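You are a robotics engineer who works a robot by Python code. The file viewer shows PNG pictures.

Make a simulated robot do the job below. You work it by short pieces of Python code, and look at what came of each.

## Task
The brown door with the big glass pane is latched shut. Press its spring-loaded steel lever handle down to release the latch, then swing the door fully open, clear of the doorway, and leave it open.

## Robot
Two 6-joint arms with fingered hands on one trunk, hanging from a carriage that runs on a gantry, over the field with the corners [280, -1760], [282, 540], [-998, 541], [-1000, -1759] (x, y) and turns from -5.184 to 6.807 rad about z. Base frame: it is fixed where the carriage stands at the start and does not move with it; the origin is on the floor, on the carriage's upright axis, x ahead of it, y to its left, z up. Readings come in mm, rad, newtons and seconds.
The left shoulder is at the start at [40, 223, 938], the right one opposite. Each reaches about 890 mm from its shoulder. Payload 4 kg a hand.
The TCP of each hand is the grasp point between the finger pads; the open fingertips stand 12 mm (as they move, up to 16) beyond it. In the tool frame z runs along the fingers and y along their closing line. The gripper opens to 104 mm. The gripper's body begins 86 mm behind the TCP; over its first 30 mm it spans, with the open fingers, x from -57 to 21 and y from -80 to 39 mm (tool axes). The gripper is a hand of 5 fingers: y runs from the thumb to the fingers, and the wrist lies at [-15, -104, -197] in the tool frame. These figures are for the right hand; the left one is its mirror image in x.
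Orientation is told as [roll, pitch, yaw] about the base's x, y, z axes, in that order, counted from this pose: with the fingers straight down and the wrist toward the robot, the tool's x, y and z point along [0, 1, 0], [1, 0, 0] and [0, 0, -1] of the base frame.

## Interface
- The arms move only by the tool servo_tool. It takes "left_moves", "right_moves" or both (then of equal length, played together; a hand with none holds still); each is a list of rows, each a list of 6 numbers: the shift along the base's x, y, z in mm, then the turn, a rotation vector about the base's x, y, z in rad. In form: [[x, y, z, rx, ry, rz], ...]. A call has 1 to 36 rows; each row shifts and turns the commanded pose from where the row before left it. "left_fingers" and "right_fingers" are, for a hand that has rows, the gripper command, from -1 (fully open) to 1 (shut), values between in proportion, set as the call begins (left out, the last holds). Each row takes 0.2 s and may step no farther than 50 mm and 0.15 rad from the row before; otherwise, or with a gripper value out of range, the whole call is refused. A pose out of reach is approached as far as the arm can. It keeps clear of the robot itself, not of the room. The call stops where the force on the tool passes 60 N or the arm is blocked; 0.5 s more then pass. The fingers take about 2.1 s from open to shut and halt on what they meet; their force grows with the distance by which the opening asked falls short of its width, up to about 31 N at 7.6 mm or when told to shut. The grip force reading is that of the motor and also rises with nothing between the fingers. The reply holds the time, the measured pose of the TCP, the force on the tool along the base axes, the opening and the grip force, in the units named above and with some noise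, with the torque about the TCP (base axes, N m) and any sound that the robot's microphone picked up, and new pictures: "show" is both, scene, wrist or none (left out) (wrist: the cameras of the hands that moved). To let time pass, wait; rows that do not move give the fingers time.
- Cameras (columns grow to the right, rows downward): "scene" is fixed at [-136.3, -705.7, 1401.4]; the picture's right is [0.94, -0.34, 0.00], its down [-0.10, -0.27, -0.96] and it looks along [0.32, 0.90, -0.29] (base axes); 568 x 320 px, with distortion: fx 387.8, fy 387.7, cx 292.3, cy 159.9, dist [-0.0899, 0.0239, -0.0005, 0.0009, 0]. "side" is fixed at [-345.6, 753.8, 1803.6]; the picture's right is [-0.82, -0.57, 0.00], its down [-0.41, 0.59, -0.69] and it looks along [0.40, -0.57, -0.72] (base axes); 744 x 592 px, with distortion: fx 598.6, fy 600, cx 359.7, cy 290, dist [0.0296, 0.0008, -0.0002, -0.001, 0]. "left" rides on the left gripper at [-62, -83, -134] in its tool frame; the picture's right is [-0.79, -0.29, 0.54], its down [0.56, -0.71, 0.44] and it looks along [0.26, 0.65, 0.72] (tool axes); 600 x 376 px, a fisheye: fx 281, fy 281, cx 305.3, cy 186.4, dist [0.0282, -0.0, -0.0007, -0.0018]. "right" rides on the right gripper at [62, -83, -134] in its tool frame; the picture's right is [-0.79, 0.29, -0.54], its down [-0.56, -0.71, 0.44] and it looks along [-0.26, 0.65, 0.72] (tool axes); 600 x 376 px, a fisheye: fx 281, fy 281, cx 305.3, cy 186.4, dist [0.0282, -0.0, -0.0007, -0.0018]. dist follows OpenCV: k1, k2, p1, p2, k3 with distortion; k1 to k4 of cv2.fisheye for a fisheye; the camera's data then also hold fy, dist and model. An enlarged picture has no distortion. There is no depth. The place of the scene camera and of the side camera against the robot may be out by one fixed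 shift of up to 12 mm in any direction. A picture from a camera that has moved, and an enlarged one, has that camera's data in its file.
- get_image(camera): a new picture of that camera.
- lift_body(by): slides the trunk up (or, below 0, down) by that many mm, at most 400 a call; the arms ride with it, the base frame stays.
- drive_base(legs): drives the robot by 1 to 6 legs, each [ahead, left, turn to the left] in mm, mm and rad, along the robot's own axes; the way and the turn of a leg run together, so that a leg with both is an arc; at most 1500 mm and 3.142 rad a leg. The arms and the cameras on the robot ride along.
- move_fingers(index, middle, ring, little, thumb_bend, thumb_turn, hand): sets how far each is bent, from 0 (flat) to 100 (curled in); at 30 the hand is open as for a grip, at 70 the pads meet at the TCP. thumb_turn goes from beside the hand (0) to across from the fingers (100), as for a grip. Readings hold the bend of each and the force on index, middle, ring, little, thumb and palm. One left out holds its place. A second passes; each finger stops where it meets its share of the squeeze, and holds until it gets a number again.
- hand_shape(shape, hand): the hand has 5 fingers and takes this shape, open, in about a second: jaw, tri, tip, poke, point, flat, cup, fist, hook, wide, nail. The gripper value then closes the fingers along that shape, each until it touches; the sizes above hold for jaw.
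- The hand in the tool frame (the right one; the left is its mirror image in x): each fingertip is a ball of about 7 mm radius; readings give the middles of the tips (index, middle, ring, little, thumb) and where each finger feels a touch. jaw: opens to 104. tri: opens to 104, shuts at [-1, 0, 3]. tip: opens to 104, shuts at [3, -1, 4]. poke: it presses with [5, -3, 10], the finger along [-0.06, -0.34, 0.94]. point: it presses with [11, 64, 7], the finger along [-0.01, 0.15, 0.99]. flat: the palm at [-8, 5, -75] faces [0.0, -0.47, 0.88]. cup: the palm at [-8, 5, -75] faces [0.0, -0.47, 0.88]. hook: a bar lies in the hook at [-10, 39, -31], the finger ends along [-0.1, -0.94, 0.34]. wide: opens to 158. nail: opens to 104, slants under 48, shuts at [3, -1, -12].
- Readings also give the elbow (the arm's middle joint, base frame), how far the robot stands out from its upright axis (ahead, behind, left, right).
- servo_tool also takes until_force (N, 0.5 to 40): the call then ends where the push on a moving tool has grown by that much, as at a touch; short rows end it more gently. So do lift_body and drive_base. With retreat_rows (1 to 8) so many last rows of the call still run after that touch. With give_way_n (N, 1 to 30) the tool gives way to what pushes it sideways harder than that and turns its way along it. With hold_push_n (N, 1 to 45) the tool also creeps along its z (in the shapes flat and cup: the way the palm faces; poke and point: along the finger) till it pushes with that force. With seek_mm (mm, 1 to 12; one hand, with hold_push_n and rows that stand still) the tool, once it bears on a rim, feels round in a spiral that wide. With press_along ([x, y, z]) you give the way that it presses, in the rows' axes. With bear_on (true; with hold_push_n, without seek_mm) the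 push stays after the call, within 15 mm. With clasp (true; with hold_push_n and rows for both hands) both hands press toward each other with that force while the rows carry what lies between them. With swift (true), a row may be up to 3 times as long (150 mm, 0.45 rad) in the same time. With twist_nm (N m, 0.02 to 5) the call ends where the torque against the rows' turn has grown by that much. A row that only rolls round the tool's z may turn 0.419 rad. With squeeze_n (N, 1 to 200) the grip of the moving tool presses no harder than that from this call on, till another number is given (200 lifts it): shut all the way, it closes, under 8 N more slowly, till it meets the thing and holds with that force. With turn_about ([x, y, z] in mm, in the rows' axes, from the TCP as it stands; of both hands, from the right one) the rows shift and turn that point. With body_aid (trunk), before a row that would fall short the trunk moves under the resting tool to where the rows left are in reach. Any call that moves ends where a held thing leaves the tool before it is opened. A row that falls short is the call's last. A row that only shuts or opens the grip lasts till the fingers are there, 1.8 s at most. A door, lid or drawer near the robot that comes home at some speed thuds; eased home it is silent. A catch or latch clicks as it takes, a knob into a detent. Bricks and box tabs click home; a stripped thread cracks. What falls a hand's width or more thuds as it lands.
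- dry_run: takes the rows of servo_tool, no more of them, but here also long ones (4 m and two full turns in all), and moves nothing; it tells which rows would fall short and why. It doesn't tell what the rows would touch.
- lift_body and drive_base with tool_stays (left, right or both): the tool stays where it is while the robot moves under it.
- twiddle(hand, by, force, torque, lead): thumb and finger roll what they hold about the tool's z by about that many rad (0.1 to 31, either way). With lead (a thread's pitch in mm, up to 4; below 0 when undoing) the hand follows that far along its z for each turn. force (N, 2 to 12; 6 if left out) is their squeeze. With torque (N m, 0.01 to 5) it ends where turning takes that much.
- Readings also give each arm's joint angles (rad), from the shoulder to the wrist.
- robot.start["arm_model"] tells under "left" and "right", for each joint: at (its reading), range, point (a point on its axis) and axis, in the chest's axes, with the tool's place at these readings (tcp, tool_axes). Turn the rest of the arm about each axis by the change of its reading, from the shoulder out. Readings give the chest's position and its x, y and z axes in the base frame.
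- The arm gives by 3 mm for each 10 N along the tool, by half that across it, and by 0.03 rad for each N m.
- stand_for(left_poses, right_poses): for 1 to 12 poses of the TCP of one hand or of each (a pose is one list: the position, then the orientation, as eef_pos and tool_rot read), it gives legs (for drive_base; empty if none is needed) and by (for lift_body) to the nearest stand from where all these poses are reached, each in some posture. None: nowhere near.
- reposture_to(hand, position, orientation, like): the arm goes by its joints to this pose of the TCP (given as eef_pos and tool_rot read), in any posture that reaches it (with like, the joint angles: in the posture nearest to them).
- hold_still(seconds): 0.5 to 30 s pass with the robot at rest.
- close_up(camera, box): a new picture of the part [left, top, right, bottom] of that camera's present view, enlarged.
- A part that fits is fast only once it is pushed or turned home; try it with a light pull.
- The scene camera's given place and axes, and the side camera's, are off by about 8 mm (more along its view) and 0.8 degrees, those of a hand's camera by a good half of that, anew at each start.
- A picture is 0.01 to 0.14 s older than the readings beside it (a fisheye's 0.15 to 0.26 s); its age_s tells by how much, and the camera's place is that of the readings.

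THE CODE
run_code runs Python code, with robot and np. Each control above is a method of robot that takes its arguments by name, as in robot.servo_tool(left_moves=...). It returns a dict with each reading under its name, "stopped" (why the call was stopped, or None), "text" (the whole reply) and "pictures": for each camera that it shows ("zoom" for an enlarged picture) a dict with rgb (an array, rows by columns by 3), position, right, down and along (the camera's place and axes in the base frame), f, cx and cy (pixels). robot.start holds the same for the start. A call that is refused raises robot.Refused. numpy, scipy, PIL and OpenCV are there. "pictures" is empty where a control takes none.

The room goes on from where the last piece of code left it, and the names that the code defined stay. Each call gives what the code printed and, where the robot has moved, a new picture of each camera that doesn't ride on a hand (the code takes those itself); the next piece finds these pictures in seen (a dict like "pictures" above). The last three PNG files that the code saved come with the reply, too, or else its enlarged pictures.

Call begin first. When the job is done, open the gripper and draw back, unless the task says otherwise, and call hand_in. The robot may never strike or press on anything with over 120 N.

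Request:
begin()

```text
The code runs in /workdir/runs/start0.
time: 0.0
left_eef_pos: [455.8, 425.7, 1172.1]
left_tool_rot: [-0.002, -0.002, -0.002]
left_force: [0.0, 0.4, -0.4]
left_moment: [0.04, -0.02, 0.04]
left_opening: 103.5
left_grip_force: 0.1
left_shape: jaw
left_bend: [30.0, 30.0, 30.0, 30.0, 30.0, 98.0]
left_finger forces: [0.1, 0.0, 0.0, 0.0, 0.1, 0.1]
left_fingertips: [[-10.7, 58.2, 2.9], [9.9, 58.7, 3.9], [31.1, 59.0, 0.2], [55.0, 54.8, -17.9], [-0.4, -58.8, 2.2]]
left_joint angles: [-0.007, 2.56, 0.0, 1.115, -0.466, 1.312, 2.889]
left_elbow: [70.9, 414.2, 1225.6]
right_eef_pos: [545.3, -61.3, 1242.7]
right_tool_rot: [0.001, 0.001, 0.0]
right_force: [-0.3, -0.1, -0.8]
right_moment: [0.02, -0.02, 0.01]
right_opening: 103.7
right_grip_force: 0.1
right_shape: jaw
right_bend: [30.0, 30.0, 30.0, 30.0, 30.0, 98.0]
right_finger forces: [0.0, 0.0, 0.0, 0.1, 0.0, 0.0]
right_fingertips: [[10.0, 57.7, 2.4], [-10.5, 59.1, 4.3], [-30.8, 59.6, 0.2], [-55.2, 54.9, -17.4], [0.0, -58.3, 2.0]]
right_joint angles: [2.367, -0.319, 0.0, 0.22, 0.051, -1.934, 0.333]
right_elbow: [244.4, -112.7, 1193.5]
trunk travel left (down, up): [-271.0, 529.0]
robot x, y, heading: [-3.3, 0.5, -0.0]
stands out: [621.0, 94.0, 546.0, 293.0]
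chest position: [0.0, 0.5, 939.2]
chest axes: [[1.0, 0.0, 0.0], [0.0, 1.0, 0.0], [0.0, 0.0, 1.0]]
at 0 s; pictures: scene, side
```

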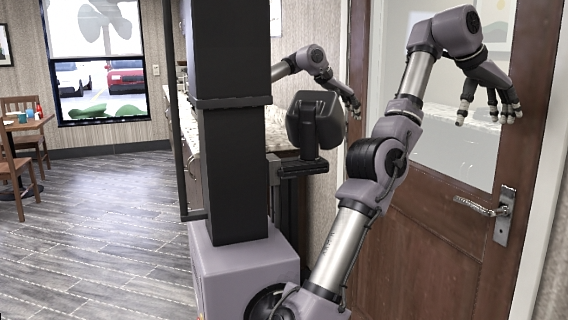

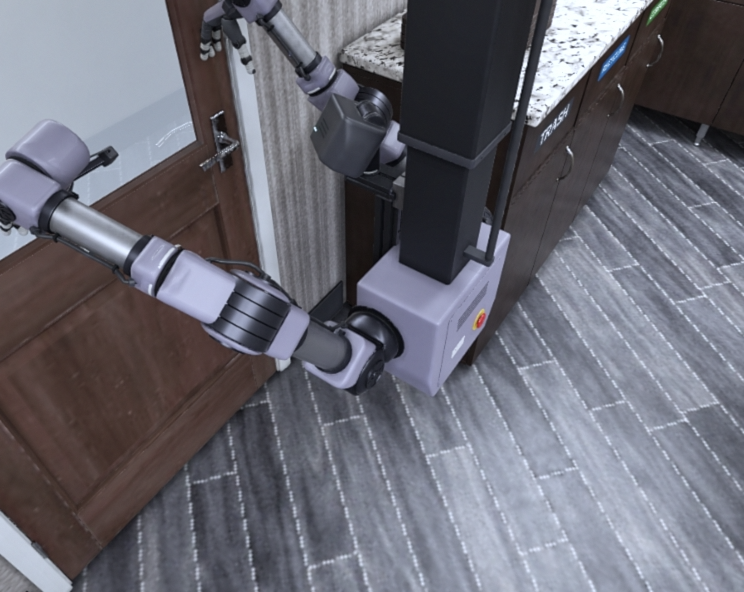

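```python
import json
from PIL import Image
print({k:(v if k not in('pictures',) else None) for k,v in robot.start.items() if k not in ('text',)})
for k,p in robot.start['pictures'].items():
    print(k,{a:b for a,b in p.items() if a!='rgb'})
def save(p,name,s=1):
    im=Image.fromarray(p['rgb'])
    if s!=1: im=im.resize((int(im.width*s),int(im.height*s)),Image.LANCZOS)
    im.save(name)
rl=robot.get_image(camera='left'); rr=robot.get_image(camera='right')
print(rl.keys())
pl=rl['pictures']['left']; pr=rr['pictures']['right']
print({a:b for a,b in pl.items() if a!='rgb'})
print({a:b for a,b in pr.items() if a!='rgb'})
save(pl,'l.png',2); save(pr,'r.png',2)
save(robot.start['pictures']['scene'],'s.png',2.5)
```

```text
{'stopped': None, 'time': 0.0, 'left_eef_pos': [455.8, 425.7, 1172.1], 'left_tool_rot': [-0.002, -0.002, -0.002], 'left_force': [0.0, 0.4, -0.4], 'left_moment': [0.04, -0.02, 0.04], 'left_opening': 103.5, 'left_grip_force': 0.1, 'left_shape': 'jaw', 'left_bend': [30.0, 30.0, 30.0, 30.0, 30.0, 98.0], 'left_finger forces': [0.1, 0.0, 0.0, 0.0, 0.1, 0.1], 'left_fingertips': [[-10.7, 58.2, 2.9], [9.9, 58.7, 3.9], [31.1, 59.0, 0.2], [55.0, 54.8, -17.9], [-0.4, -58.8, 2.2]], 'left_joint angles': [-0.007, 2.56, 0.0, 1.115, -0.466, 1.312, 2.889], 'left_elbow': [70.9, 414.2, 1225.6], 'right_eef_pos': [545.3, -61.3, 1242.7], 'right_tool_rot': [0.001, 0.001, 0.0], 'right_force': [-0.3, -0.1, -0.8], 'right_moment': [0.02, -0.02, 0.01], 'right_opening': 103.7, 'right_grip_force': 0.1, 'right_shape': 'jaw', 'right_bend': [30.0, 30.0, 30.0, 30.0, 30.0, 98.0], 'right_finger forces': [0.0, 0.0, 0.0, 0.1, 0.0, 0.0], 'right_fingertips': [[10.0, 57.7, 2.4], [-10.5, 59.1, 4.3], [-30.8, 59.6, 0.2], [-55.2, 54.9, -17.4], [0.0, -58.3, 2.0]], 'right_joint angles': [2.367, -0.319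, 0.0, 0.22, 0.051, -1.934, 0.333], 'right_elbow': [244.4, -112.7, 1193.5], 'trunk travel left (down, up)': [-271.0, 529.0], 'robot x, y, heading': [-3.3, 0.5, -0.0], 'stands out': [621.0, 94.0, 546.0, 293.0], 'chest position': [0.0, 0.5, 939.2], 'chest axes': [[1.0, 0.0, 0.0], [0.0, 1.0, 0.0], [0.0, 0.0, 1.0]], 'pictures': None, 'arm_model': {'left': {'at': [-0.00768, 2.56005, 0.0, 1.11457, -0.4653, 1.31301, 2.88835], 'range': [[-1.15192, 2.96706], [-0.40143, 2.56563], [0.0, 0.0], [0.03491, 2.51327], [-2.86234, 2.86234], [-2.00713, 2.00713], [-3.00197, 3.00197]], 'point': [[40.0, 152.4, 0.0], [40.0, 223.0, 0.0], [40.7, 279.7, 86.3], [72.5, 412.0, 287.3], [148.3, 450.9, 345.8], [349.9, 441.1, 431.2], [383.1, 441.0, 387.4]], 'axis': [[0.0, -1.0, 0.0], [1.0, 0.0, -0.0078], [0.0, 0.0, 0.0], [-0.0043, 0.8356, -0.5493], [-0.9006, -0.242, -0.3611], [-0.1988, 0.968, -0.1528], [-0.6034, 0.0019, 0.7974]], 'slides': [False, False, False, False, False, False, False], 'tcp': [454.8, 425.7, 234.2], 'tool_axes': [[0.001, 1.0, -0.0017], [1.0, -0.0009, 0.002], [0.002, -0.0017, -1.0]]}, 'right': {'at': [2.36649, -0.31887, 0.0, 0.22009, 0.05009, -1.93295, 0.33318], 'range': [[-1.15192, 2.96706], [-0.40143, 2.56563], [0.0, 0.0], [0.03491, 2.51327], [-2.86234, 2.86234], [-2.00713, 2.00713], [-3.00197, 3.00197]], 'point': [[40.0, -152.3, 0.0], [40.0, -223.0, 0.0], [108.6, -190.6, 70.1], [247.1, -115.1, 254.6], [321.2, -82.8, 319.0], [441.0, -77.7, 502.4], [474.1, -77.7, 458.5]], 'axis': [[0.0, -1.0, 0.0], [0.7143, 0.0, -0.6998], [0.0, 0.0, 0.0], [0.2194, -0.9496, 0.2239], [0.4925, 0.3059, 0.8148], [0.2613, -0.945, 0.1969], [0.6018, 0.0, -0.7986]], 'slides': [False, False, False, False, False, False, False], 'tcp': [545.5, -62.7, 305.2], 'tool_axes': [[-0.0001, 1.0, 0.0], [1.0, 0.0001, 0.0],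 [0.0, 0.0, -1.0]]}}}
scene {'position': array([-136.3, -705.7, 1401.4]), 'right': array([ 0.9417, -0.3365,  0.    ]), 'down': array([-0.0975, -0.2727, -0.9571]), 'along': array([ 0.3221,  0.9013, -0.2896]), 'f': 387.8, 'cx': 292.3, 'cy': 159.9, 'fy': 387.7, 'dist': array([-0.0899,  0.0239, -0.0005,  0.0009,  0.    ]), 'model': 'radial', 'age_s': 0.032}
right {'position': array([ 4.6310e+02, -1.3000e+00,  1.3775e+03]), 'right': array([ 0.2888, -0.7886,  0.5428]), 'down': array([-0.7061, -0.5584, -0.4355]), 'along': array([ 0.6466, -0.2574, -0.7181]), 'f': 281.0, 'cx': 305.3, 'cy': 186.4, 'fy': 281.0, 'dist': array([ 0.0282, -0.    , -0.0007, -0.0018]), 'model': 'fisheye', 'age_s': 0.2}
left {'position': array([ 371.1,  365. , 1306.3]), 'right': array([-0.2907, -0.789 , -0.5412]), 'down': array([-0.7029,  0.5599, -0.4387]), 'along': array([ 0.6491,  0.2529, -0.7174]), 'f': 281.0, 'cx': 305.3, 'cy': 186.4, 'fy': 281.0, 'dist': array([ 0.0282, -0.    , -0.0007, -0.0018]), 'model': 'fisheye', 'age_s': 0.233}
side {'position': array([-345.6,  753.8, 1803.6]), 'right': array([-0.8198, -0.5727,  0.    ]), 'down': array([-0.4147,  0.5936, -0.6897]), 'along': array([ 0.395 , -0.5654, -0.7241]), 'f': 598.6, 'cx': 359.7, 'cy': 290.0, 'fy': 600.0, 'dist': array([ 0.0296,  0.0008, -0.0002, -0.001 ,  0.    ]), 'model': 'radial', 'age_s': 0.026}
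dict_keys(['stopped', 'text', 'taken', 'pictures'])
{'position': array([ 371.1,  365. , 1306.3]), 'right': array([-0.2907, -0.789 , -0.5412]), 'down': array([-0.7029,  0.5599, -0.4387]), 'along': array([ 0.6491,  0.2529, -0.7174]), 'f': 281.0, 'cx': 305.3, 'cy': 186.4, 'fy': 281.0, 'dist': array([ 0.0282, -0.    , -0.0007, -0.0018]), 'model': 'fisheye', 'age_s': 0.233}
{'position': array([ 4.6310e+02, -1.3000e+00,  1.3775e+03]), 'right': array([ 0.2888, -0.7886,  0.5428]), 'down': array([-0.7061, -0.5584, -0.4355]), 'along': array([ 0.6466, -0.2574, -0.7181]), 'f': 281.0, 'cx': 305.3, 'cy': 186.4, 'fy': 281.0, 'dist': array([ 0.0282, -0.    , -0.0007, -0.0018]), 'model': 'fisheye', 'age_s': 0.2}
at 0 s; pictures: l.png, r.png, s.png
```

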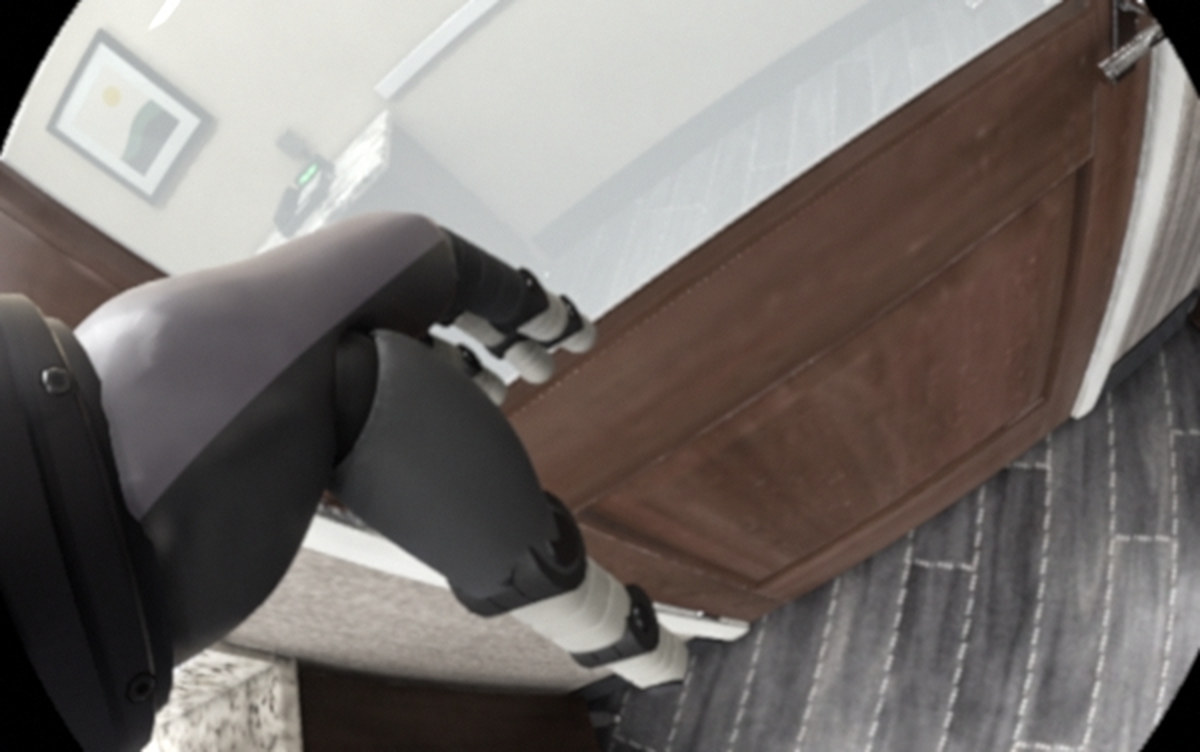

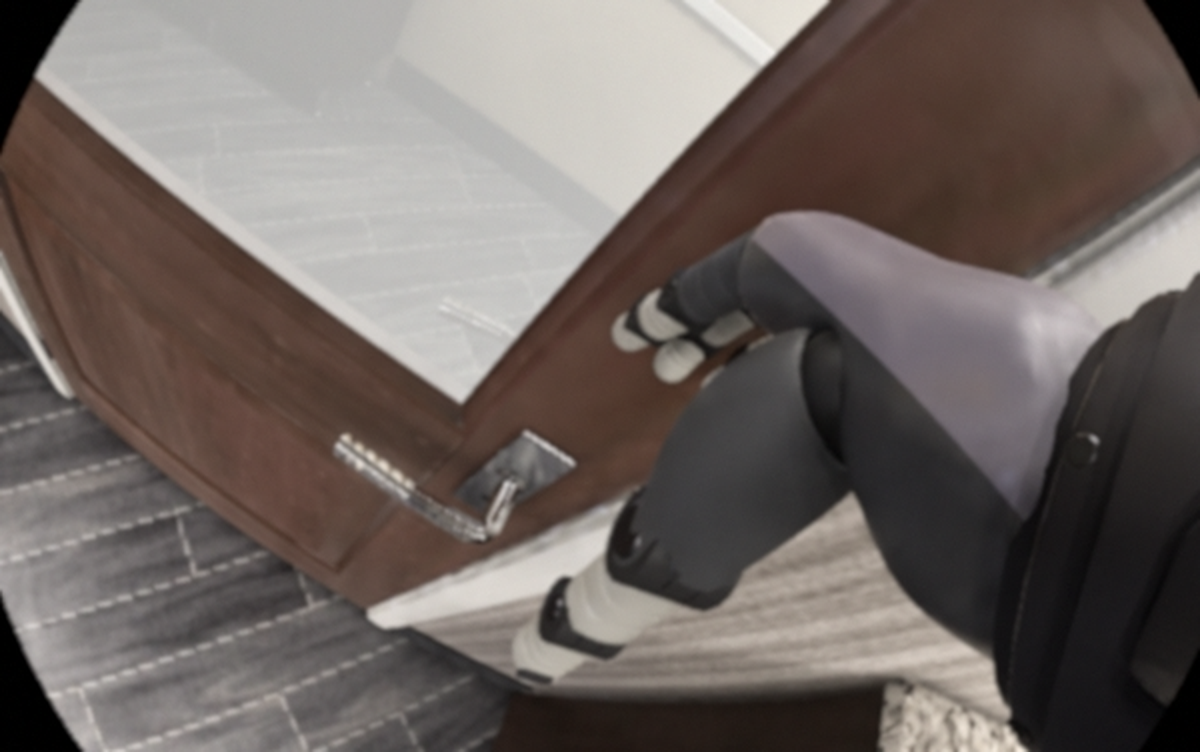

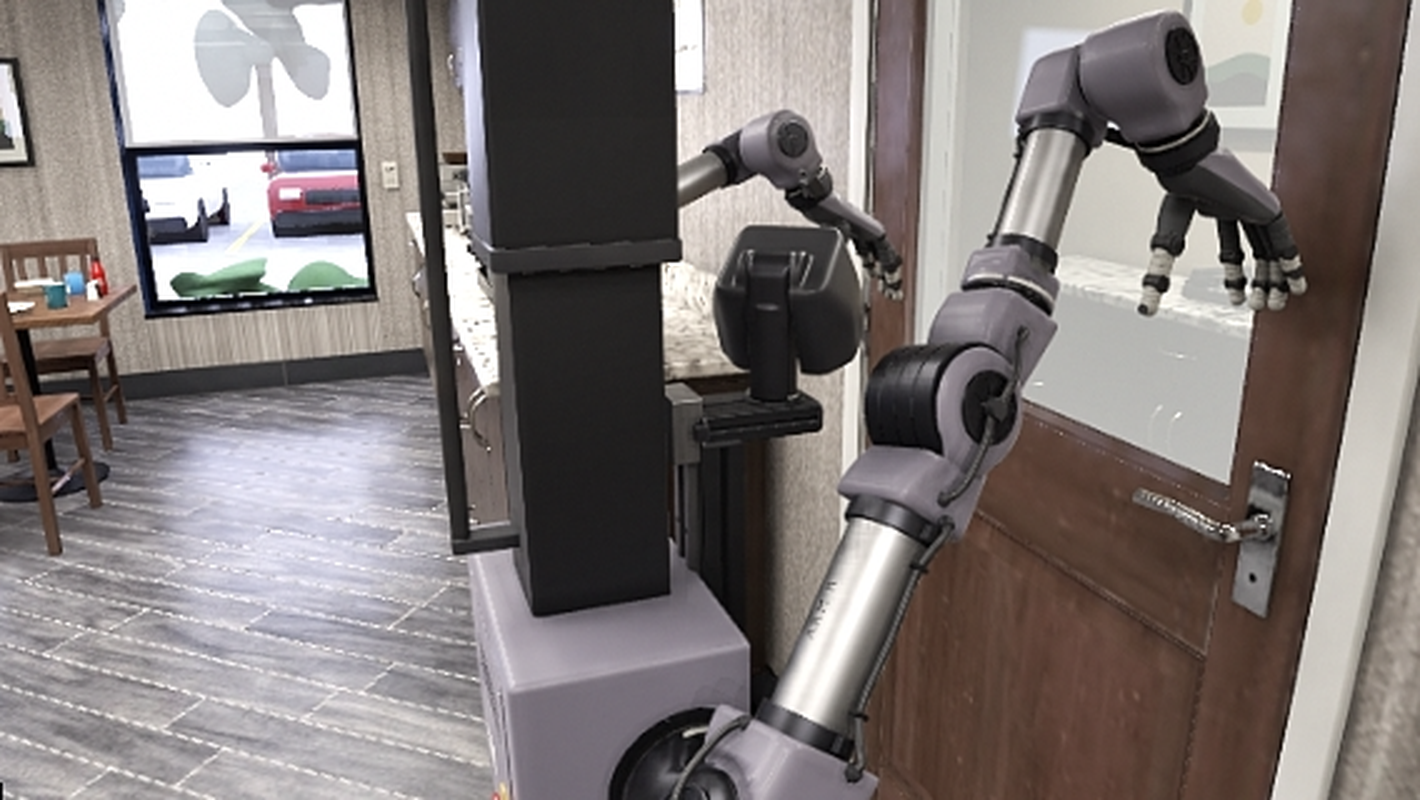

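```python
import cv2
def ray(p,u,v):
    K=np.array([[p['f'],0,p['cx']],[0,p.get('fy',p['f']),p['cy']],[0,0,1.]])
    pt=np.array([[[u,v]]],float)
    m=p.get('model')
    if m=='fisheye':
        xd=(u-p['cx'])/p['f']; yd=(v-p['cy'])/p.get('fy',p['f'])
        td=np.hypot(xd,yd); k=p['dist']; t=td
        for i in range(30):
            t=td/(1+k[0]*t**2+k[1]*t**4+k[2]*t**6+k[3]*t**8)
        d=np.array([np.sin(t)*xd/td,np.sin(t)*yd/td,np.cos(t)])
    else:
        D=np.array(p['dist']) if p.get('dist') is not None else np.zeros(5)
        x,y=cv2.undistortPoints(pt,K,D)[0,0]; d=np.array([x,y,1.])
    d=d[0]*np.array(p['right'])+d[1]*np.array(p['down'])+d[2]*np.array(p['along'])
    return np.array(p['position'],float),d/np.linalg.norm(d)
def proj(p,P):
    q=np.array(P,float)-p['position']; x,y,z=q@p['right'],q@p['down'],q@p['along']
    fy=p.get('fy',p['f'])
    if p.get('model')=='fisheye':
        r=np.hypot(x,y); t=np.arctan2(r,z); k=p['dist']
        td=t*(1+k[0]*t**2+k[1]*t**4+k[2]*t**6+k[3]*t**8)
        return np.array([p['cx']+p['f']*td*x/r,p['cy']+fy*td*y/r])
    x/=z;y/=z
    k=p.get('dist'); k=np.zeros(5) if k is None else k
    r2=x*x+y*y; s=1+k[0]*r2+k[1]*r2*r2+k[4]*r2**3
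    xd=x*s+2*k[2]*x*y+k[3]*(r2+2*x*x); yd=y*s+k[2]*(r2+2*y*y)+2*k[3]*x*y
    return np.array([p['cx']+p['f']*xd,p['cy']+fy*yd])
def tri(obs):
    A=np.zeros((3,3));b=np.zeros(3);R=[]
    for p,u,v in obs:
        o,d=ray(p,u,v);M=np.eye(3)-np.outer(d,d);A+=M;b+=M@o;R.append((o,M))
    X=np.linalg.solve(A,b)
    return X.round(1),[round(float(np.linalg.norm(M@(X-o))),1) for o,M in R]
def onplane(p,u,v,ax,val):
    o,d=ray(p,u,v); return (o+d*(val-o[ax])/d[ax]).round(1)
z1=robot.close_up(camera='scene',box=[430,160,550,260])['pictures']['zoom']
z2=robot.close_up(camera='side',box=[160,90,280,200])['pictures']['zoom']
z3=robot.close_up(camera='scene',box=[320,0,420,200])['pictures']['zoom']
for z in (z1,z2,z3): print(z['rgb'].shape,{a:b for a,b in z.items() if a!='rgb'})
save(z1,'z1.png');save(z2,'z2.png');save(z3,'z3.png')
```

```text
(319, 568, 3) {'position': array([-136.3, -705.7, 1401.4]), 'right': array([ 0.9417, -0.3365,  0.    ]), 'down': array([-0.0975, -0.2727, -0.9571]), 'along': array([ 0.3221,  0.9013, -0.2896]), 'f': 1184.2, 'cx': -338.6, 'cy': -0.3, 'age_s': 0.032}
(590, 744, 3) {'position': array([-345.6,  753.8, 1803.6]), 'right': array([-0.8198, -0.5727,  0.    ]), 'down': array([-0.4147,  0.5936, -0.6897]), 'along': array([ 0.395 , -0.5654, -0.7241]), 'f': 3229.6, 'cx': 1121.8, 'cy': 1072.0, 'age_s': 0.026}
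(319, 568, 3) {'position': array([-136.3, -705.7, 1401.4]), 'right': array([ 0.9417, -0.3365,  0.    ]), 'down': array([-0.0975, -0.2727, -0.9571]), 'along': array([ 0.3221,  0.9013, -0.2896]), 'f': 606.1, 'cx': 160.2, 'cy': 255.7, 'age_s': 0.032}
at 0 s; pictures: z1.png, z2.png, z3.png
```

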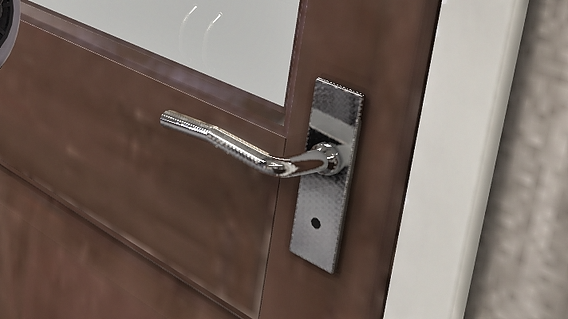

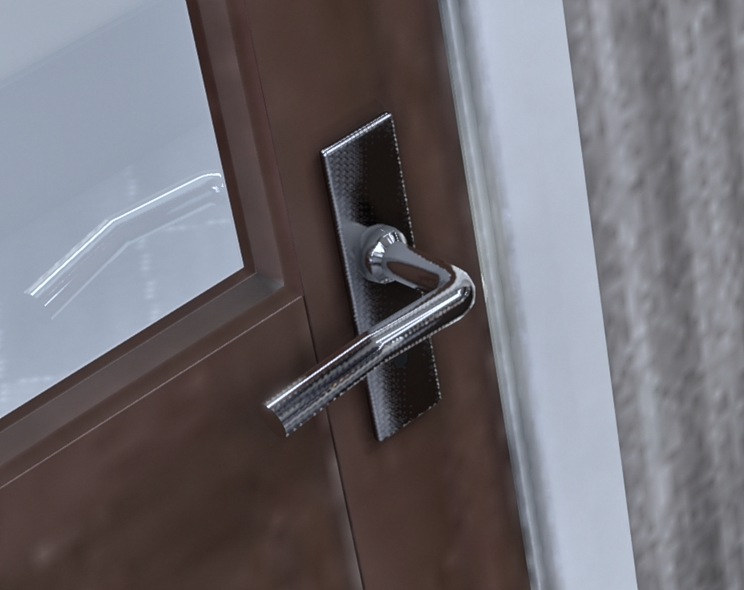

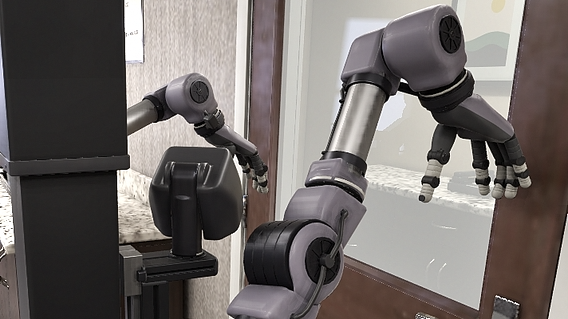

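```python
S0=robot.start['pictures']
print('tip',tri([(z1,163,118),(z2,275,420),(pr,341/2,445/2)]))
print('tip',tri([(z1,163,118),(z2,275,420)]))
print('elbow',tri([(z1,283,168),(z2,460,288),(pr,487/2,533/2)]))
print('plate TL',tri([(z1,317,79),(z2,322,153),(pr,526/2,431/2)]))
print('plate TR',tri([(z1,362,96),(z2,390,113),(pr,575/2,463/2)]))
print('plate BL',tri([(z1,290,251),(z2,380,441)]))
print('plate BR',tri([(z1,332,273),(z2,440,399)]))
print('rose',tri([(z1,328,158),(z2,383,252),(pr,512/2,482/2)]))
print('glass corner',tri([(z1,284,106),(z2,244,268),(pr,462/2,404/2)]))
print('floor right', onplane(S0['side'],277,373,2,0), onplane(pr,372/2,612/2,2,0), onplane(pl,1075/2,418/2,2,0))
print('floor left', onplane(S0['side'],73,582,2,0), onplane(pr,72/2,398/2,2,0), onplane(pl,748/2,625/2,2,0))
z4=robot.close_up(camera='scene',box=[330,0,390,60])['pictures']['zoom']
z5=robot.close_up(camera='left',box=[290,260,410,350])['pictures']['zoom']
z6=robot.close_up(camera='side',box=[0,440,160,592])['pictures']['zoom']
save(z4,'z1.png',2);save(z5,'z2.png',2);save(z6,'z3.png')
```

```text
tip (array([ 592.1,   30.2, 1013. ]), [9.5, 0.2, 9.6])
tip (array([ 585.7,   34.4, 1014.1]), [3.3, 3.3])
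elbow (array([ 595.9,  -86.5, 1016. ]), [5.1, 1.9, 6.6])
plate TL (array([ 643.2,  -64.8, 1076.7]), [6.8, 1.9, 8.5])
plate TR (array([ 642.6, -104.4, 1077.3]), [5.9, 2.2, 7.7])
plate BL (array([640.1, -62.8, 926.4]), [2.1, 2.1])
plate BR (array([ 640.2, -102.7,  927.3]), [1.6, 1.6])
rose (array([ 640.1,  -86.4, 1018. ]), [4.6, 2.0, 6.1])
glass corner (array([ 659.7,  -24.6, 1035.3]), [6.3, 2.1, 8.0])
floor right [ 646.6 -136.3   -0. ] [ 660.4 -173.1    0. ] [ 635.  -147.3    0. ]
floor left [650.5 736.1   0. ] [656.7 722.7   0. ] [648.8 749.3   0. ]
at 0 s; pictures: z1.png, z2.png, z3.png
```

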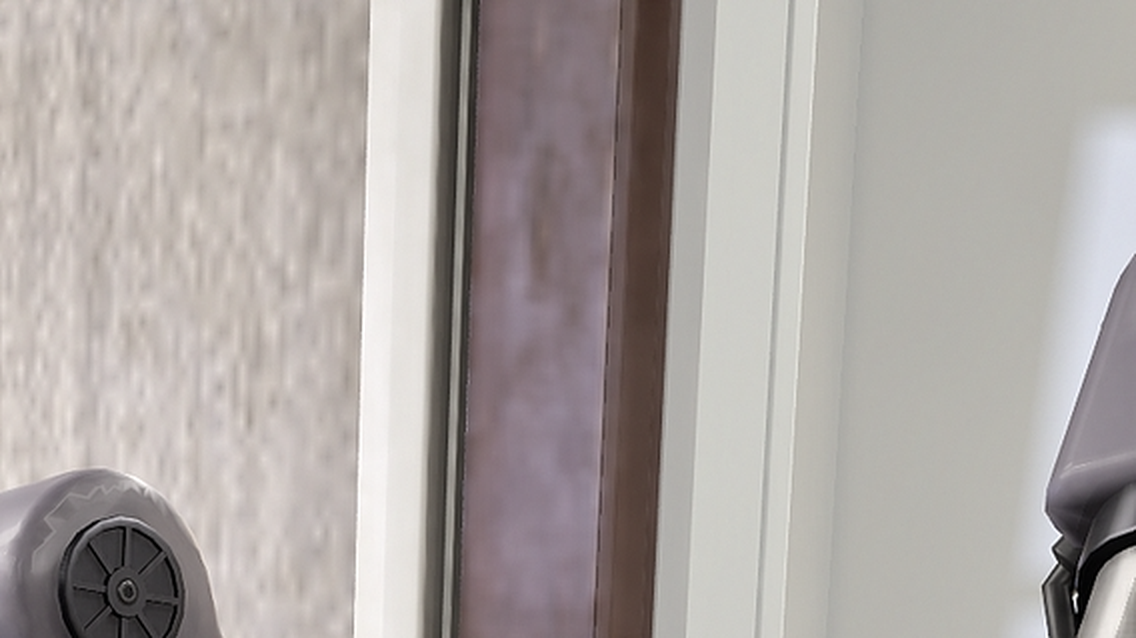

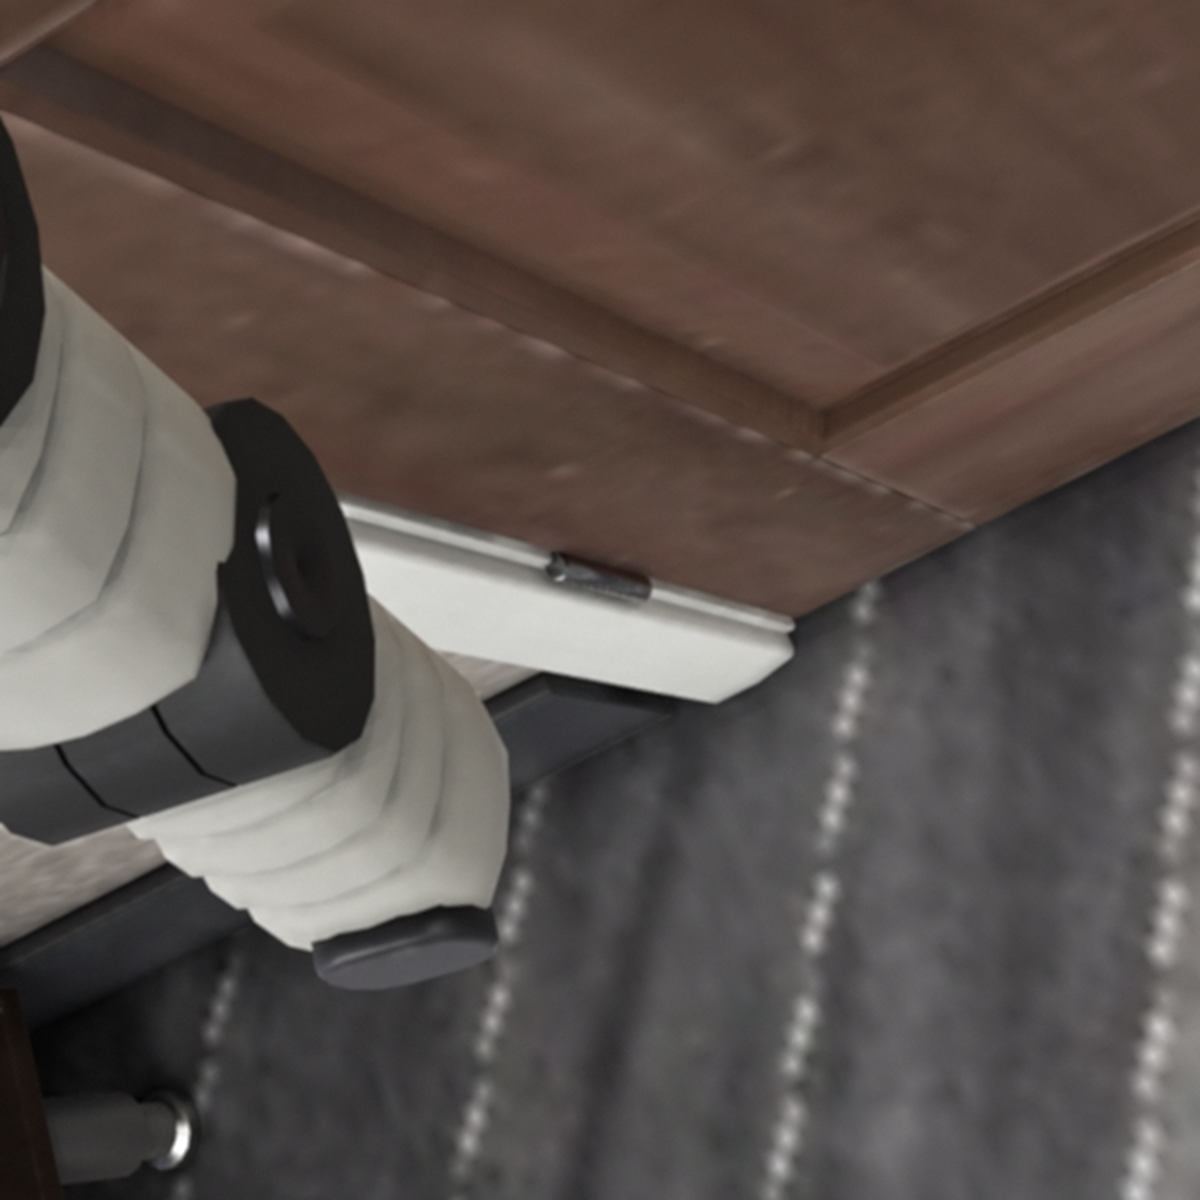

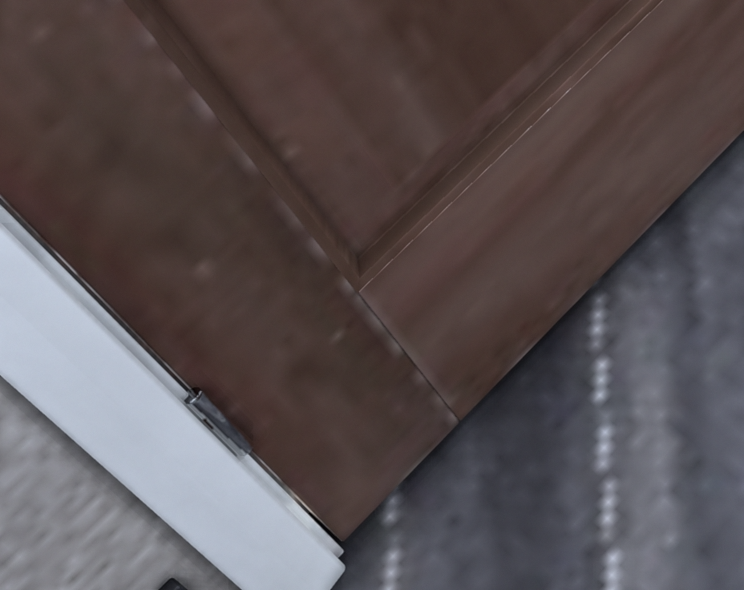

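```python
sc=S0['scene'];sd=S0['side']
print('hinge top',tri([(z5,558/2,568/2),(z6,195,398)]))
print('hinge bottom',tri([(z5,648/2,588/2),(z6,245,450)]))
print('door corner',onplane(z5,795/2,618/2,2,8),onplane(z6,342,542,2,8))
print('head',tri([(sc,315,118),(sd,347,135)]))
print('right counter back corner',onplane(sd,340,55,0,645), onplane(pr,890/2,682/2,0,645))
print('right cab foot',onplane(sd,470,365,2,0),onplane(sd,470,365,2,100))
for uv in [(525,125),(650,0),(340,55),(400,80)]: print(uv,onplane(sd,*uv,2,900),onplane(sd,*uv,2,1000))
print('left counter corner',onplane(pl,298/2,658/2,0,645), onplane(pl,298/2,658/2,2,900),onplane(pl,300/2,750/2,2,900))
for uv in [(197,158),(163,86),(266,152),(298,150)]: print(uv,onplane(sc,*uv,2,900),onplane(sc,*uv,2,1000))
print('foot left cab',onplane(z5,170/2,1135/2,2,0))
save(sd,'s.png',2)
z=robot.close_up(camera='scene',box=[140,40,340,240])['pictures']['zoom'];save(z,'z1.png',2.5)
```

```text
hinge top (array([642.3, 738.6, 297.8]), [2.1, 2.1])
hinge bottom (array([643.8, 738.2, 206.1]), [0.4, 0.4])
door corner [649.6 740.2   8. ] [652.2 735.8   8. ]
head (array([ 180.4,   38. , 1249.7]), [0.3, 0.3])
right counter back corner [ 645.  -567.5 1030.5] [ 645.  -573.3 1023.9]
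right cab foot [  82.4 -574.5    0. ] [  58.7 -500.9  100. ]
(525, 125) [ 132.1 -741.3  900. ] [  79.3 -575.8 1000. ]
(650, 0) [  111.8 -1814.8   900. ] [   61.2 -1530.6  1000. ]
(340, 55) [ 812.2 -790.5  900. ] [ 684.1 -619.6 1000. ]
(400, 80) [ 559.6 -761.2  900. ] [ 459.5 -593.5 1000. ]
left counter corner [ 645.  1118.3  892.6] [ 640.1 1104.8  900. ] [ 508.  1119.9  900. ]
(197, 158) [  21.6 1029.2  900. ] [  -9.9  683.2 1000. ]
(163, 86) [ -28.5 4405.5  900. ] [ -50.  3386.1 1000. ]
(266, 152) [ 346.7 1020.2  900. ] [ 250.4  676.  1000. ]
(298, 150) [ 503.6 1002.4  900. ] [ 376.   661.7 1000. ]
foot left cab [ 568.1 1172.4    0. ]
at 0 s; pictures: s.png, z1.png
```

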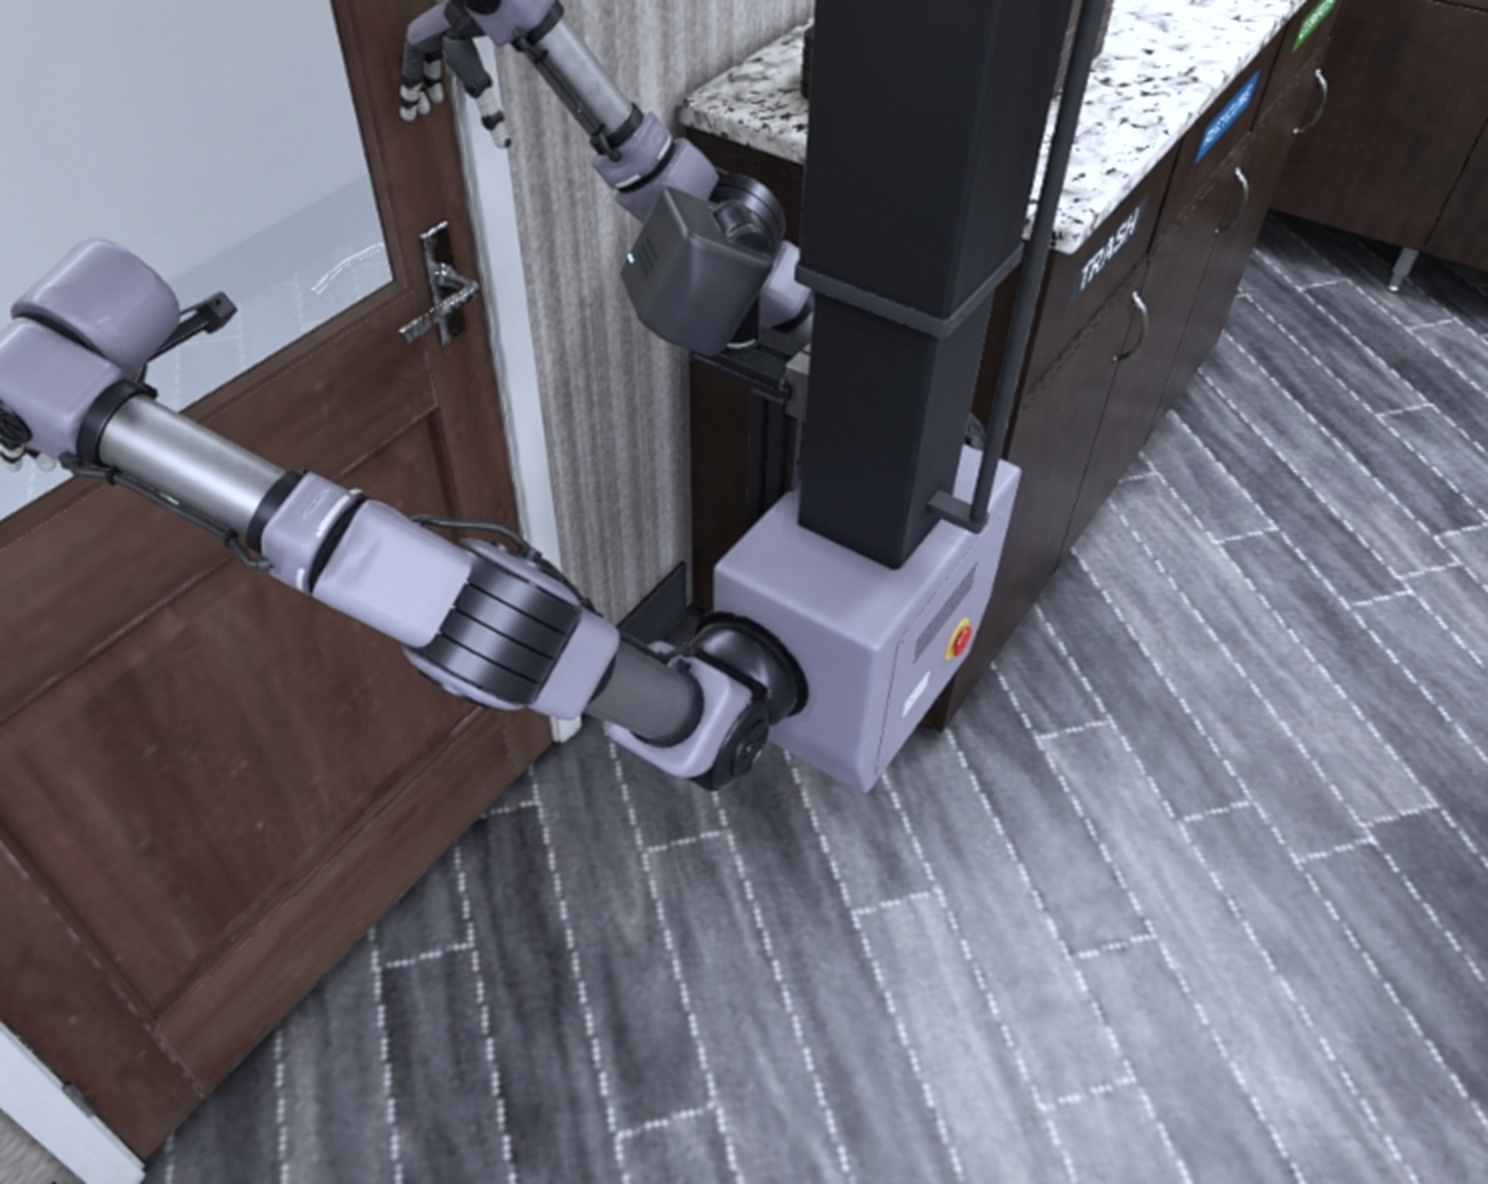

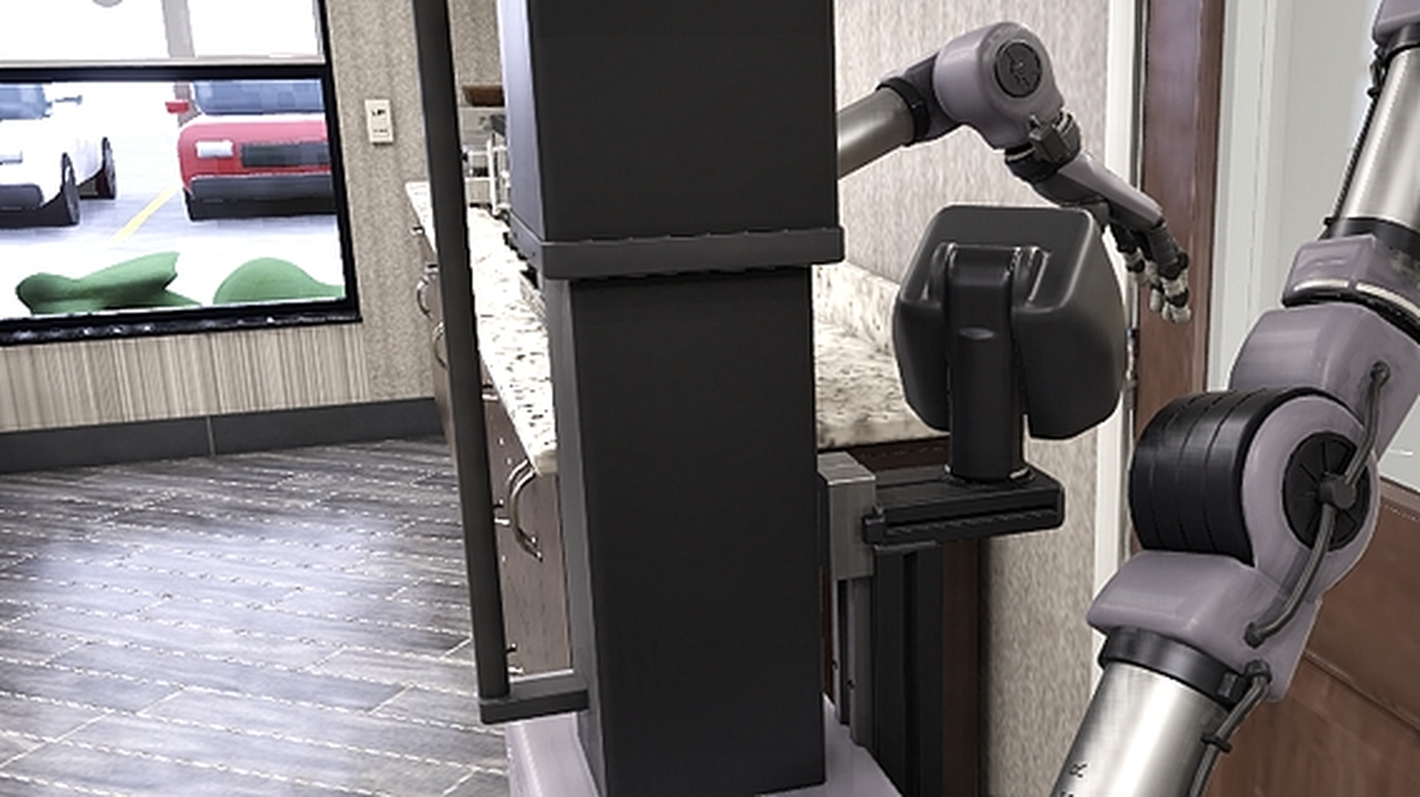

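```python
from scipy.spatial.transform import Rotation as Ro
from scipy.optimize import least_squares
AM=robot.start['arm_model']
R0=np.array([[0,1,0],[1,0,0],[0,0,-1.]]).T
def rv(v): return Ro.from_rotvec(v).as_matrix()
def Rrpy(rpy): return Ro.from_euler('xyz',rpy).as_matrix()@R0
def rpyR(R): return Ro.from_matrix(R@R0.T).as_euler('xyz')
def Rz(a): return rv([0,0,a])
def fk(h,q):
    m=AM[h];R=np.eye(3);t=np.zeros(3);pts=[]
    for i in range(7):
        p=np.array(m['point'][i]);a=np.array(m['axis'][i]);pts.append(R@p+t)
        if i==2: continue
        Ri=rv(a/np.linalg.norm(a)*(q[i]-m['at'][i]))
        t=t+R@(p-Ri@p);R=R@Ri
    U,_,V=np.linalg.svd(np.array(m['tool_axes']).T)
    return R@np.array(m['tcp'])+t,R@(U@V),np.array(pts)
J=[0,1,3,4,5,6]
def ik(h,P,R,q0,base):
    # base=(x,y,heading,chest z)
    B=Rz(base[2]);Pc=B.T@(np.array(P)-np.array([base[0],base[1],base[3]]));Rc=B.T@R
    rg=np.array(AM[h]['range'])[J]
    def f(x):
        q=np.zeros(7);q[J]=x;p,r,_=fk(h,q)
        return np.r_[p-Pc,300*Ro.from_matrix(r@Rc.T).as_rotvec()]
    s=least_squares(f,np.clip(np.array(q0)[J],rg[:,0]+1e-3,rg[:,1]-1e-3),bounds=(rg[:,0],rg[:,1]),max_nfev=60)
    q=np.zeros(7);q[J]=s.x
    return q,np.linalg.norm(s.fun)
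def ikall(h,P,R,base,n=25):
    rg=np.array(AM[h]['range']);out=[];rs=np.random.RandomState(0)
    for i in range(n):
        q,e=ik(h,P,R,rs.uniform(rg[:,0],rg[:,1]),base)
        if e<1 and not any(np.abs(q-o).max()<.05 for o in out): out.append(q)
    return out
def links(h,q,base):
    p,r,pts=fk(h,q);B=Rz(base[2]);return (np.vstack([pts,p])@B.T+[base[0],base[1],base[3]])
np.set_printoptions(precision=2,suppress=True,linewidth=160)
H=np.array([643,738,0.]);PIV=np.array([592,-86,1016.])
def handpose(door,lev,pitch=-0.96,yb=-20,bar=np.array([10,39,-31.])):
    R=Rrpy([0,pitch,0]);P=np.array([592,yb,1016.])-R@bar
    L=rv([-lev,0,0]);P=PIV+L@(P-PIV);R=L@R
    D=Rz(-door);return H+D@(P-H),D@R
for base in [(-150,-150,0,939),(-150,-150,0,1150),(-200,-150,0,1250)]:
  for pitch in (-0.96,):
    for lev in (0,0.7):
        P,R=handpose(0,lev,pitch)
        print(base,pitch,lev,P)
        for q in ikall('left',P,R,base): print('   ',q,links('left',q,base)[[3,5]].round().tolist())
```

```text
(-150, -150, 0, 939) -0.96 0 [595.03 -30.   966.27]
(-150, -150, 0, 939) -0.96 0.7 [595.03 -75.2  941.89]
(-150, -150, 0, 1150) -0.96 0 [595.03 -30.   966.27]
    [ 0.54 -0.37  0.    1.43 -0.49 -0.38  0.14] [[80.0, -51.0, 889.0], [374.0, -15.0, 994.0]]
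(-150, -150, 0, 1150) -0.96 0.7 [595.03 -75.2  941.89]
    [ 0.5  -0.37  0.    1.25 -1.01 -0.22  1.37] [[70.0, -50.0, 882.0], [374.0, -46.0, 953.0]]
(-200, -150, 0, 1250) -0.96 0 [595.03 -30.   966.27]
    [ 0.63 -0.07  0.    0.92 -2.53 -0.07  2.47] [[67.0, 49.0, 991.0], [374.0, -15.0, 994.0]]
(-200, -150, 0, 1250) -0.96 0.7 [595.03 -75.2  941.89]
    [ 0.66 -0.11  0.    0.76 -2.7  -0.21 -2.97] [[74.0, 35.0, 998.0], [374.0, -46.0, 953.0]]
    [ 0.62 -0.14  0.    1.07  2.24  0.13 -1.67] [[62.0, 24.0, 990.0], [374.0, -46.0, 953.0]]
at 0 s; pictures: none, as the robot has not moved
```

```python
rgL=np.array(AM['left']['range'])
def margin(q): return np.min(np.minimum(q-rgL[:,0],rgL[:,1]-q)[J])
res=[]
for bx,by,hd in [(-120,-230,0),(-180,-230,0),(-100,-200,-0.3),(-160,-160,-0.3)]:
  for cz in (939,1040,1140,1300,1400):
    for pitch in (-0.7,-0.96,-1.2):
        base=(bx,by,hd,cz)
        P,R=handpose(0,0,pitch)
        for q in ikall('left',P,R,base,6):
            qs=[q];ok=True
            for d,l in [(0,.25),(0,.5),(0,.8),(.1,.8),(.1,.4),(.1,0),(.2,0)]:
                qq,e=ik('left',*handpose(d,l,pitch),qs[-1],base);qs.append(qq);ok&=e<1
            qs=np.array(qs)
            if ok:
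                res.append((min(min(margin(x) for x in qs),np.abs(qs[:,5]).min()),base,pitch,q))
res.sort(key=lambda x:-x[0])
for r in res[:25]: print(round(r[0],2),r[1:],links('left',r[3],r[1])[3].round())
```

```text
0.37 ((-100, -200, -0.3, 1400), -1.2, array([ 0.15,  0.09,  0.  ,  1.21,  0.6 ,  0.55, -0.52])) [  90.    6. 1066.]
0.33 ((-100, -200, -0.3, 1140), -1.2, array([ 0.16,  0.29,  0.  ,  1.71, -1.25, -0.33,  1.45])) [113.  71. 820.]
0.28 ((-100, -200, -0.3, 1300), -0.7, array([ 0.09,  0.13,  0.  ,  1.75, -0.45, -0.59,  0.58])) [ 77.  26. 963.]
0.26 ((-180, -230, 0, 1300), -0.7, array([ 0.55, -0.14,  0.  ,  1.17, -0.27, -0.38,  0.15])) [  64.  -56. 1025.]
0.24 ((-160, -160, -0.3, 1140), -1.2, array([ 0.36,  0.21,  0.  ,  1.46, -1.51, -0.27,  1.64])) [105.  67. 836.]
0.23 ((-180, -230, 0, 939), -0.7, array([ 1.1 , -0.17,  0.  ,  1.44, -0.18, -1.19,  0.02])) [176. -66. 812.]
0.23 ((-180, -230, 0, 1140), -0.7, array([ 0.7 , -0.17,  0.  ,  1.46, -0.19, -0.82,  0.03])) [102. -66. 901.]
0.23 ((-120, -230, 0, 1300), -0.7, array([ 0.37, -0.18,  0.  ,  1.48, -0.21, -0.5 ,  0.03])) [ 69. -67. 994.]
0.22 ((-180, -230, 0, 1040), -0.7, array([ 0.88, -0.18,  0.  ,  1.5 , -0.19, -1.03,  0.01])) [140. -68. 847.]
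0.22 ((-160, -160, -0.3, 1300), -0.7, array([ 0.29,  0.06,  0.  ,  1.49, -0.54, -0.53,  0.6 ])) [ 72.  21. 980.]
0.22 ((-160, -160, -0.3, 1140), -0.96, array([ 0.4 ,  0.06,  0.  ,  1.69, -0.53, -0.57,  0.51])) [105.  14. 835.]
0.21 ((-120, -230, 0, 1400), -0.96, array([ 0.38, -0.13,  0.  ,  1.02,  0.21,  0.21, -0.32])) [  74.  -51. 1094.]
0.2 ((-160, -160, -0.3, 1040), -1.2, array([ 0.5 ,  0.09,  0.  ,  1.68, -0.68, -0.44,  0.64])) [137.  15. 755.]
0.19 ((-180, -230, 0, 1300), -1.2, array([ 0.63, -0.12,  0.  ,  0.75,  0.09,  0.47, -0.19])) [  86.  -47. 1041.]
0.17 ((-120, -230, 0, 1140), -0.7, array([ 0.56, -0.22,  0.  ,  1.73, -0.19, -0.95, -0.04])) [124. -82. 872.]
0.17 ((-180, -230, 0, 1140), -0.96, array([ 0.62, -0.17,  0.  ,  1.39, -0.23, -0.42,  0.07])) [ 83. -64. 882.]
0.16 ((-120, -230, 0, 939), -0.7, array([ 1.  , -0.21,  0.  ,  1.71, -0.21, -1.37, -0.03])) [220. -80. 784.]
0.15 ((-100, -200, -0.3, 1140), -0.96, array([ 0.22,  0.16,  0.  ,  1.95, -0.45, -0.66,  0.52])) [119.  25. 815.]
0.15 ((-120, -230, 0, 1300), -1.2, array([ 0.38, -0.14,  0.  ,  1.15,  0.05,  0.32, -0.18])) [ 75. -55. 995.]
0.14 ((-180, -230, 0, 1040), -0.96, array([ 0.77, -0.18,  0.  ,  1.5 , -0.2 , -0.66,  0.02])) [117. -68. 818.]
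0.13 ((-120, -230, 0, 1040), -0.7, array([ 0.76, -0.23,  0.  ,  1.77, -0.2 , -1.18, -0.05])) [173. -85. 819.]
0.13 ((-180, -230, 0, 939), -0.96, array([ 0.97, -0.18,  0.  ,  1.49, -0.19, -0.85,  0.02])) [156. -68. 772.]
0.11 ((-160, -160, -0.3, 1140), -0.7, array([ 0.5 ,  0.05,  0.  ,  1.8 , -0.31, -0.99,  0.28])) [131.   1. 852.]
0.11 ((-160, -160, -0.3, 939), -1.2, array([ 0.71,  0.07,  0.  ,  1.77, -0.42, -0.68,  0.31])) [187. -10. 699.]
0.11 ((-160, -160, -0.3, 939), -0.7, array([ 0.97,  0.04,  0.  ,  1.79, -0.25, -1.43,  0.12])) [236. -33. 769.]
at 0 s; pictures: none, as the robot has not moved
```

```python
def show(r,hs=('left',)):
    print('t',r['time'],'stopped',r['stopped'],'base',r['robot x, y, heading'],'chest',r['chest position'])
    for h in hs:
        print(' ',h,'pos',r[h+'_eef_pos'],'rot',r[h+'_tool_rot'],'F',r[h+'_force'],'M',r[h+'_moment'],'q',r[h+'_joint angles'],'ff',r[h+'_finger forces'],'bend',r[h+'_bend'])
    for l in r['text'].split('\n'):
        if 'sound' in l.lower() or 'hear' in l.lower() or 'short' in l.lower(): print('  >>',l)
r=robot.drive_base(legs=[[-150,-170,0],[0,0,-0.3]])
print(r['text'])
r=robot.lift_body(by=100);show(r,('left','right'))
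```

```text
time: 2.8
left_eef_pos: [409.5, 105.7, 1171.9]
left_tool_rot: [-0.001, -0.002, -0.307]
left_force: [0.8, 0.5, -0.2]
left_moment: [-0.01, -0.01, 0.01]
left_opening: 103.8
left_grip_force: 0.1
left_shape: jaw
left_bend: [30.0, 30.0, 30.0, 30.0, 30.0, 98.0]
left_finger forces: [0.1, 0.0, 0.1, 0.1, 0.0, 0.0]
left_fingertips: [[-10.7, 58.2, 2.9], [9.9, 58.7, 3.9], [31.1, 59.0, 0.2], [55.0, 54.8, -17.9], [-0.4, -58.8, 2.2]]
left_joint angles: [-0.009, 2.56, 0.0, 1.114, -0.466, 1.314, 2.889]
left_elbow: [42.4, 206.2, 1226.5]
right_eef_pos: [349.2, -387.4, 1242.7]
right_tool_rot: [0.001, 0.001, -0.305]
right_force: [0.9, 0.1, 0.6]
right_moment: [-0.02, 0.02, 0.02]
right_opening: 103.7
right_grip_force: 0.1
right_shape: jaw
right_bend: [30.0, 30.0, 30.0, 30.0, 30.0, 98.0]
right_finger forces: [0.0, 0.1, 0.1, 0.0, 0.0, 0.0]
right_fingertips: [[10.0, 57.7, 2.4], [-10.5, 59.1, 4.3], [-30.8, 59.6, 0.2], [-55.2, 54.9, -17.4], [0.0, -58.3, 2.0]]
right_joint angles: [2.367, -0.319, 0.0, 0.22, 0.051, -1.932, 0.333]
right_elbow: [48.4, -347.5, 1193.1]
trunk travel left (down, up): [-271.0, 529.0]
robot x, y, heading: [-151.7, -162.3, -0.307]
stands out: [621.0, 94.0, 546.0, 293.0]
chest position: [-153.7, -163.9, 938.5]
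chest axes: [[0.9537, -0.3008, -0.0001], [0.3008, 0.9537, 0.0003], [0.0, -0.0003, 1.0]]
t 4.5 stopped None base [-151.7, -162.4, -0.307] chest [-153.4, -164.9, 1037.6]
  left pos [408.0, 104.7, 1271.3] rot [-0.003, -0.002, -0.307] F [0.4, -0.3, -0.8] M [0.01, 0.0, -0.02] q [-0.007, 2.559, 0.0, 1.117, -0.468, 1.311, 2.89] ff [0.0, 0.0, 0.0, 0.0, 0.1, 0.0] bend [30.0, 30.0, 30.0, 30.0, 30.0, 98.0]
  right pos [348.3, -388.8, 1342.4] rot [0.0, 0.001, -0.305] F [-0.1, -0.2, -0.2] M [0.0, -0.02, 0.0] q [2.367, -0.319, 0.0, 0.222, 0.051, -1.934, 0.333] ff [0.0, 0.1, 0.0, 0.1, 0.1, 0.0] bend [30.0, 30.0, 30.0, 30.0, 30.0, 98.0]
at 5 s; pictures: scene, side
```

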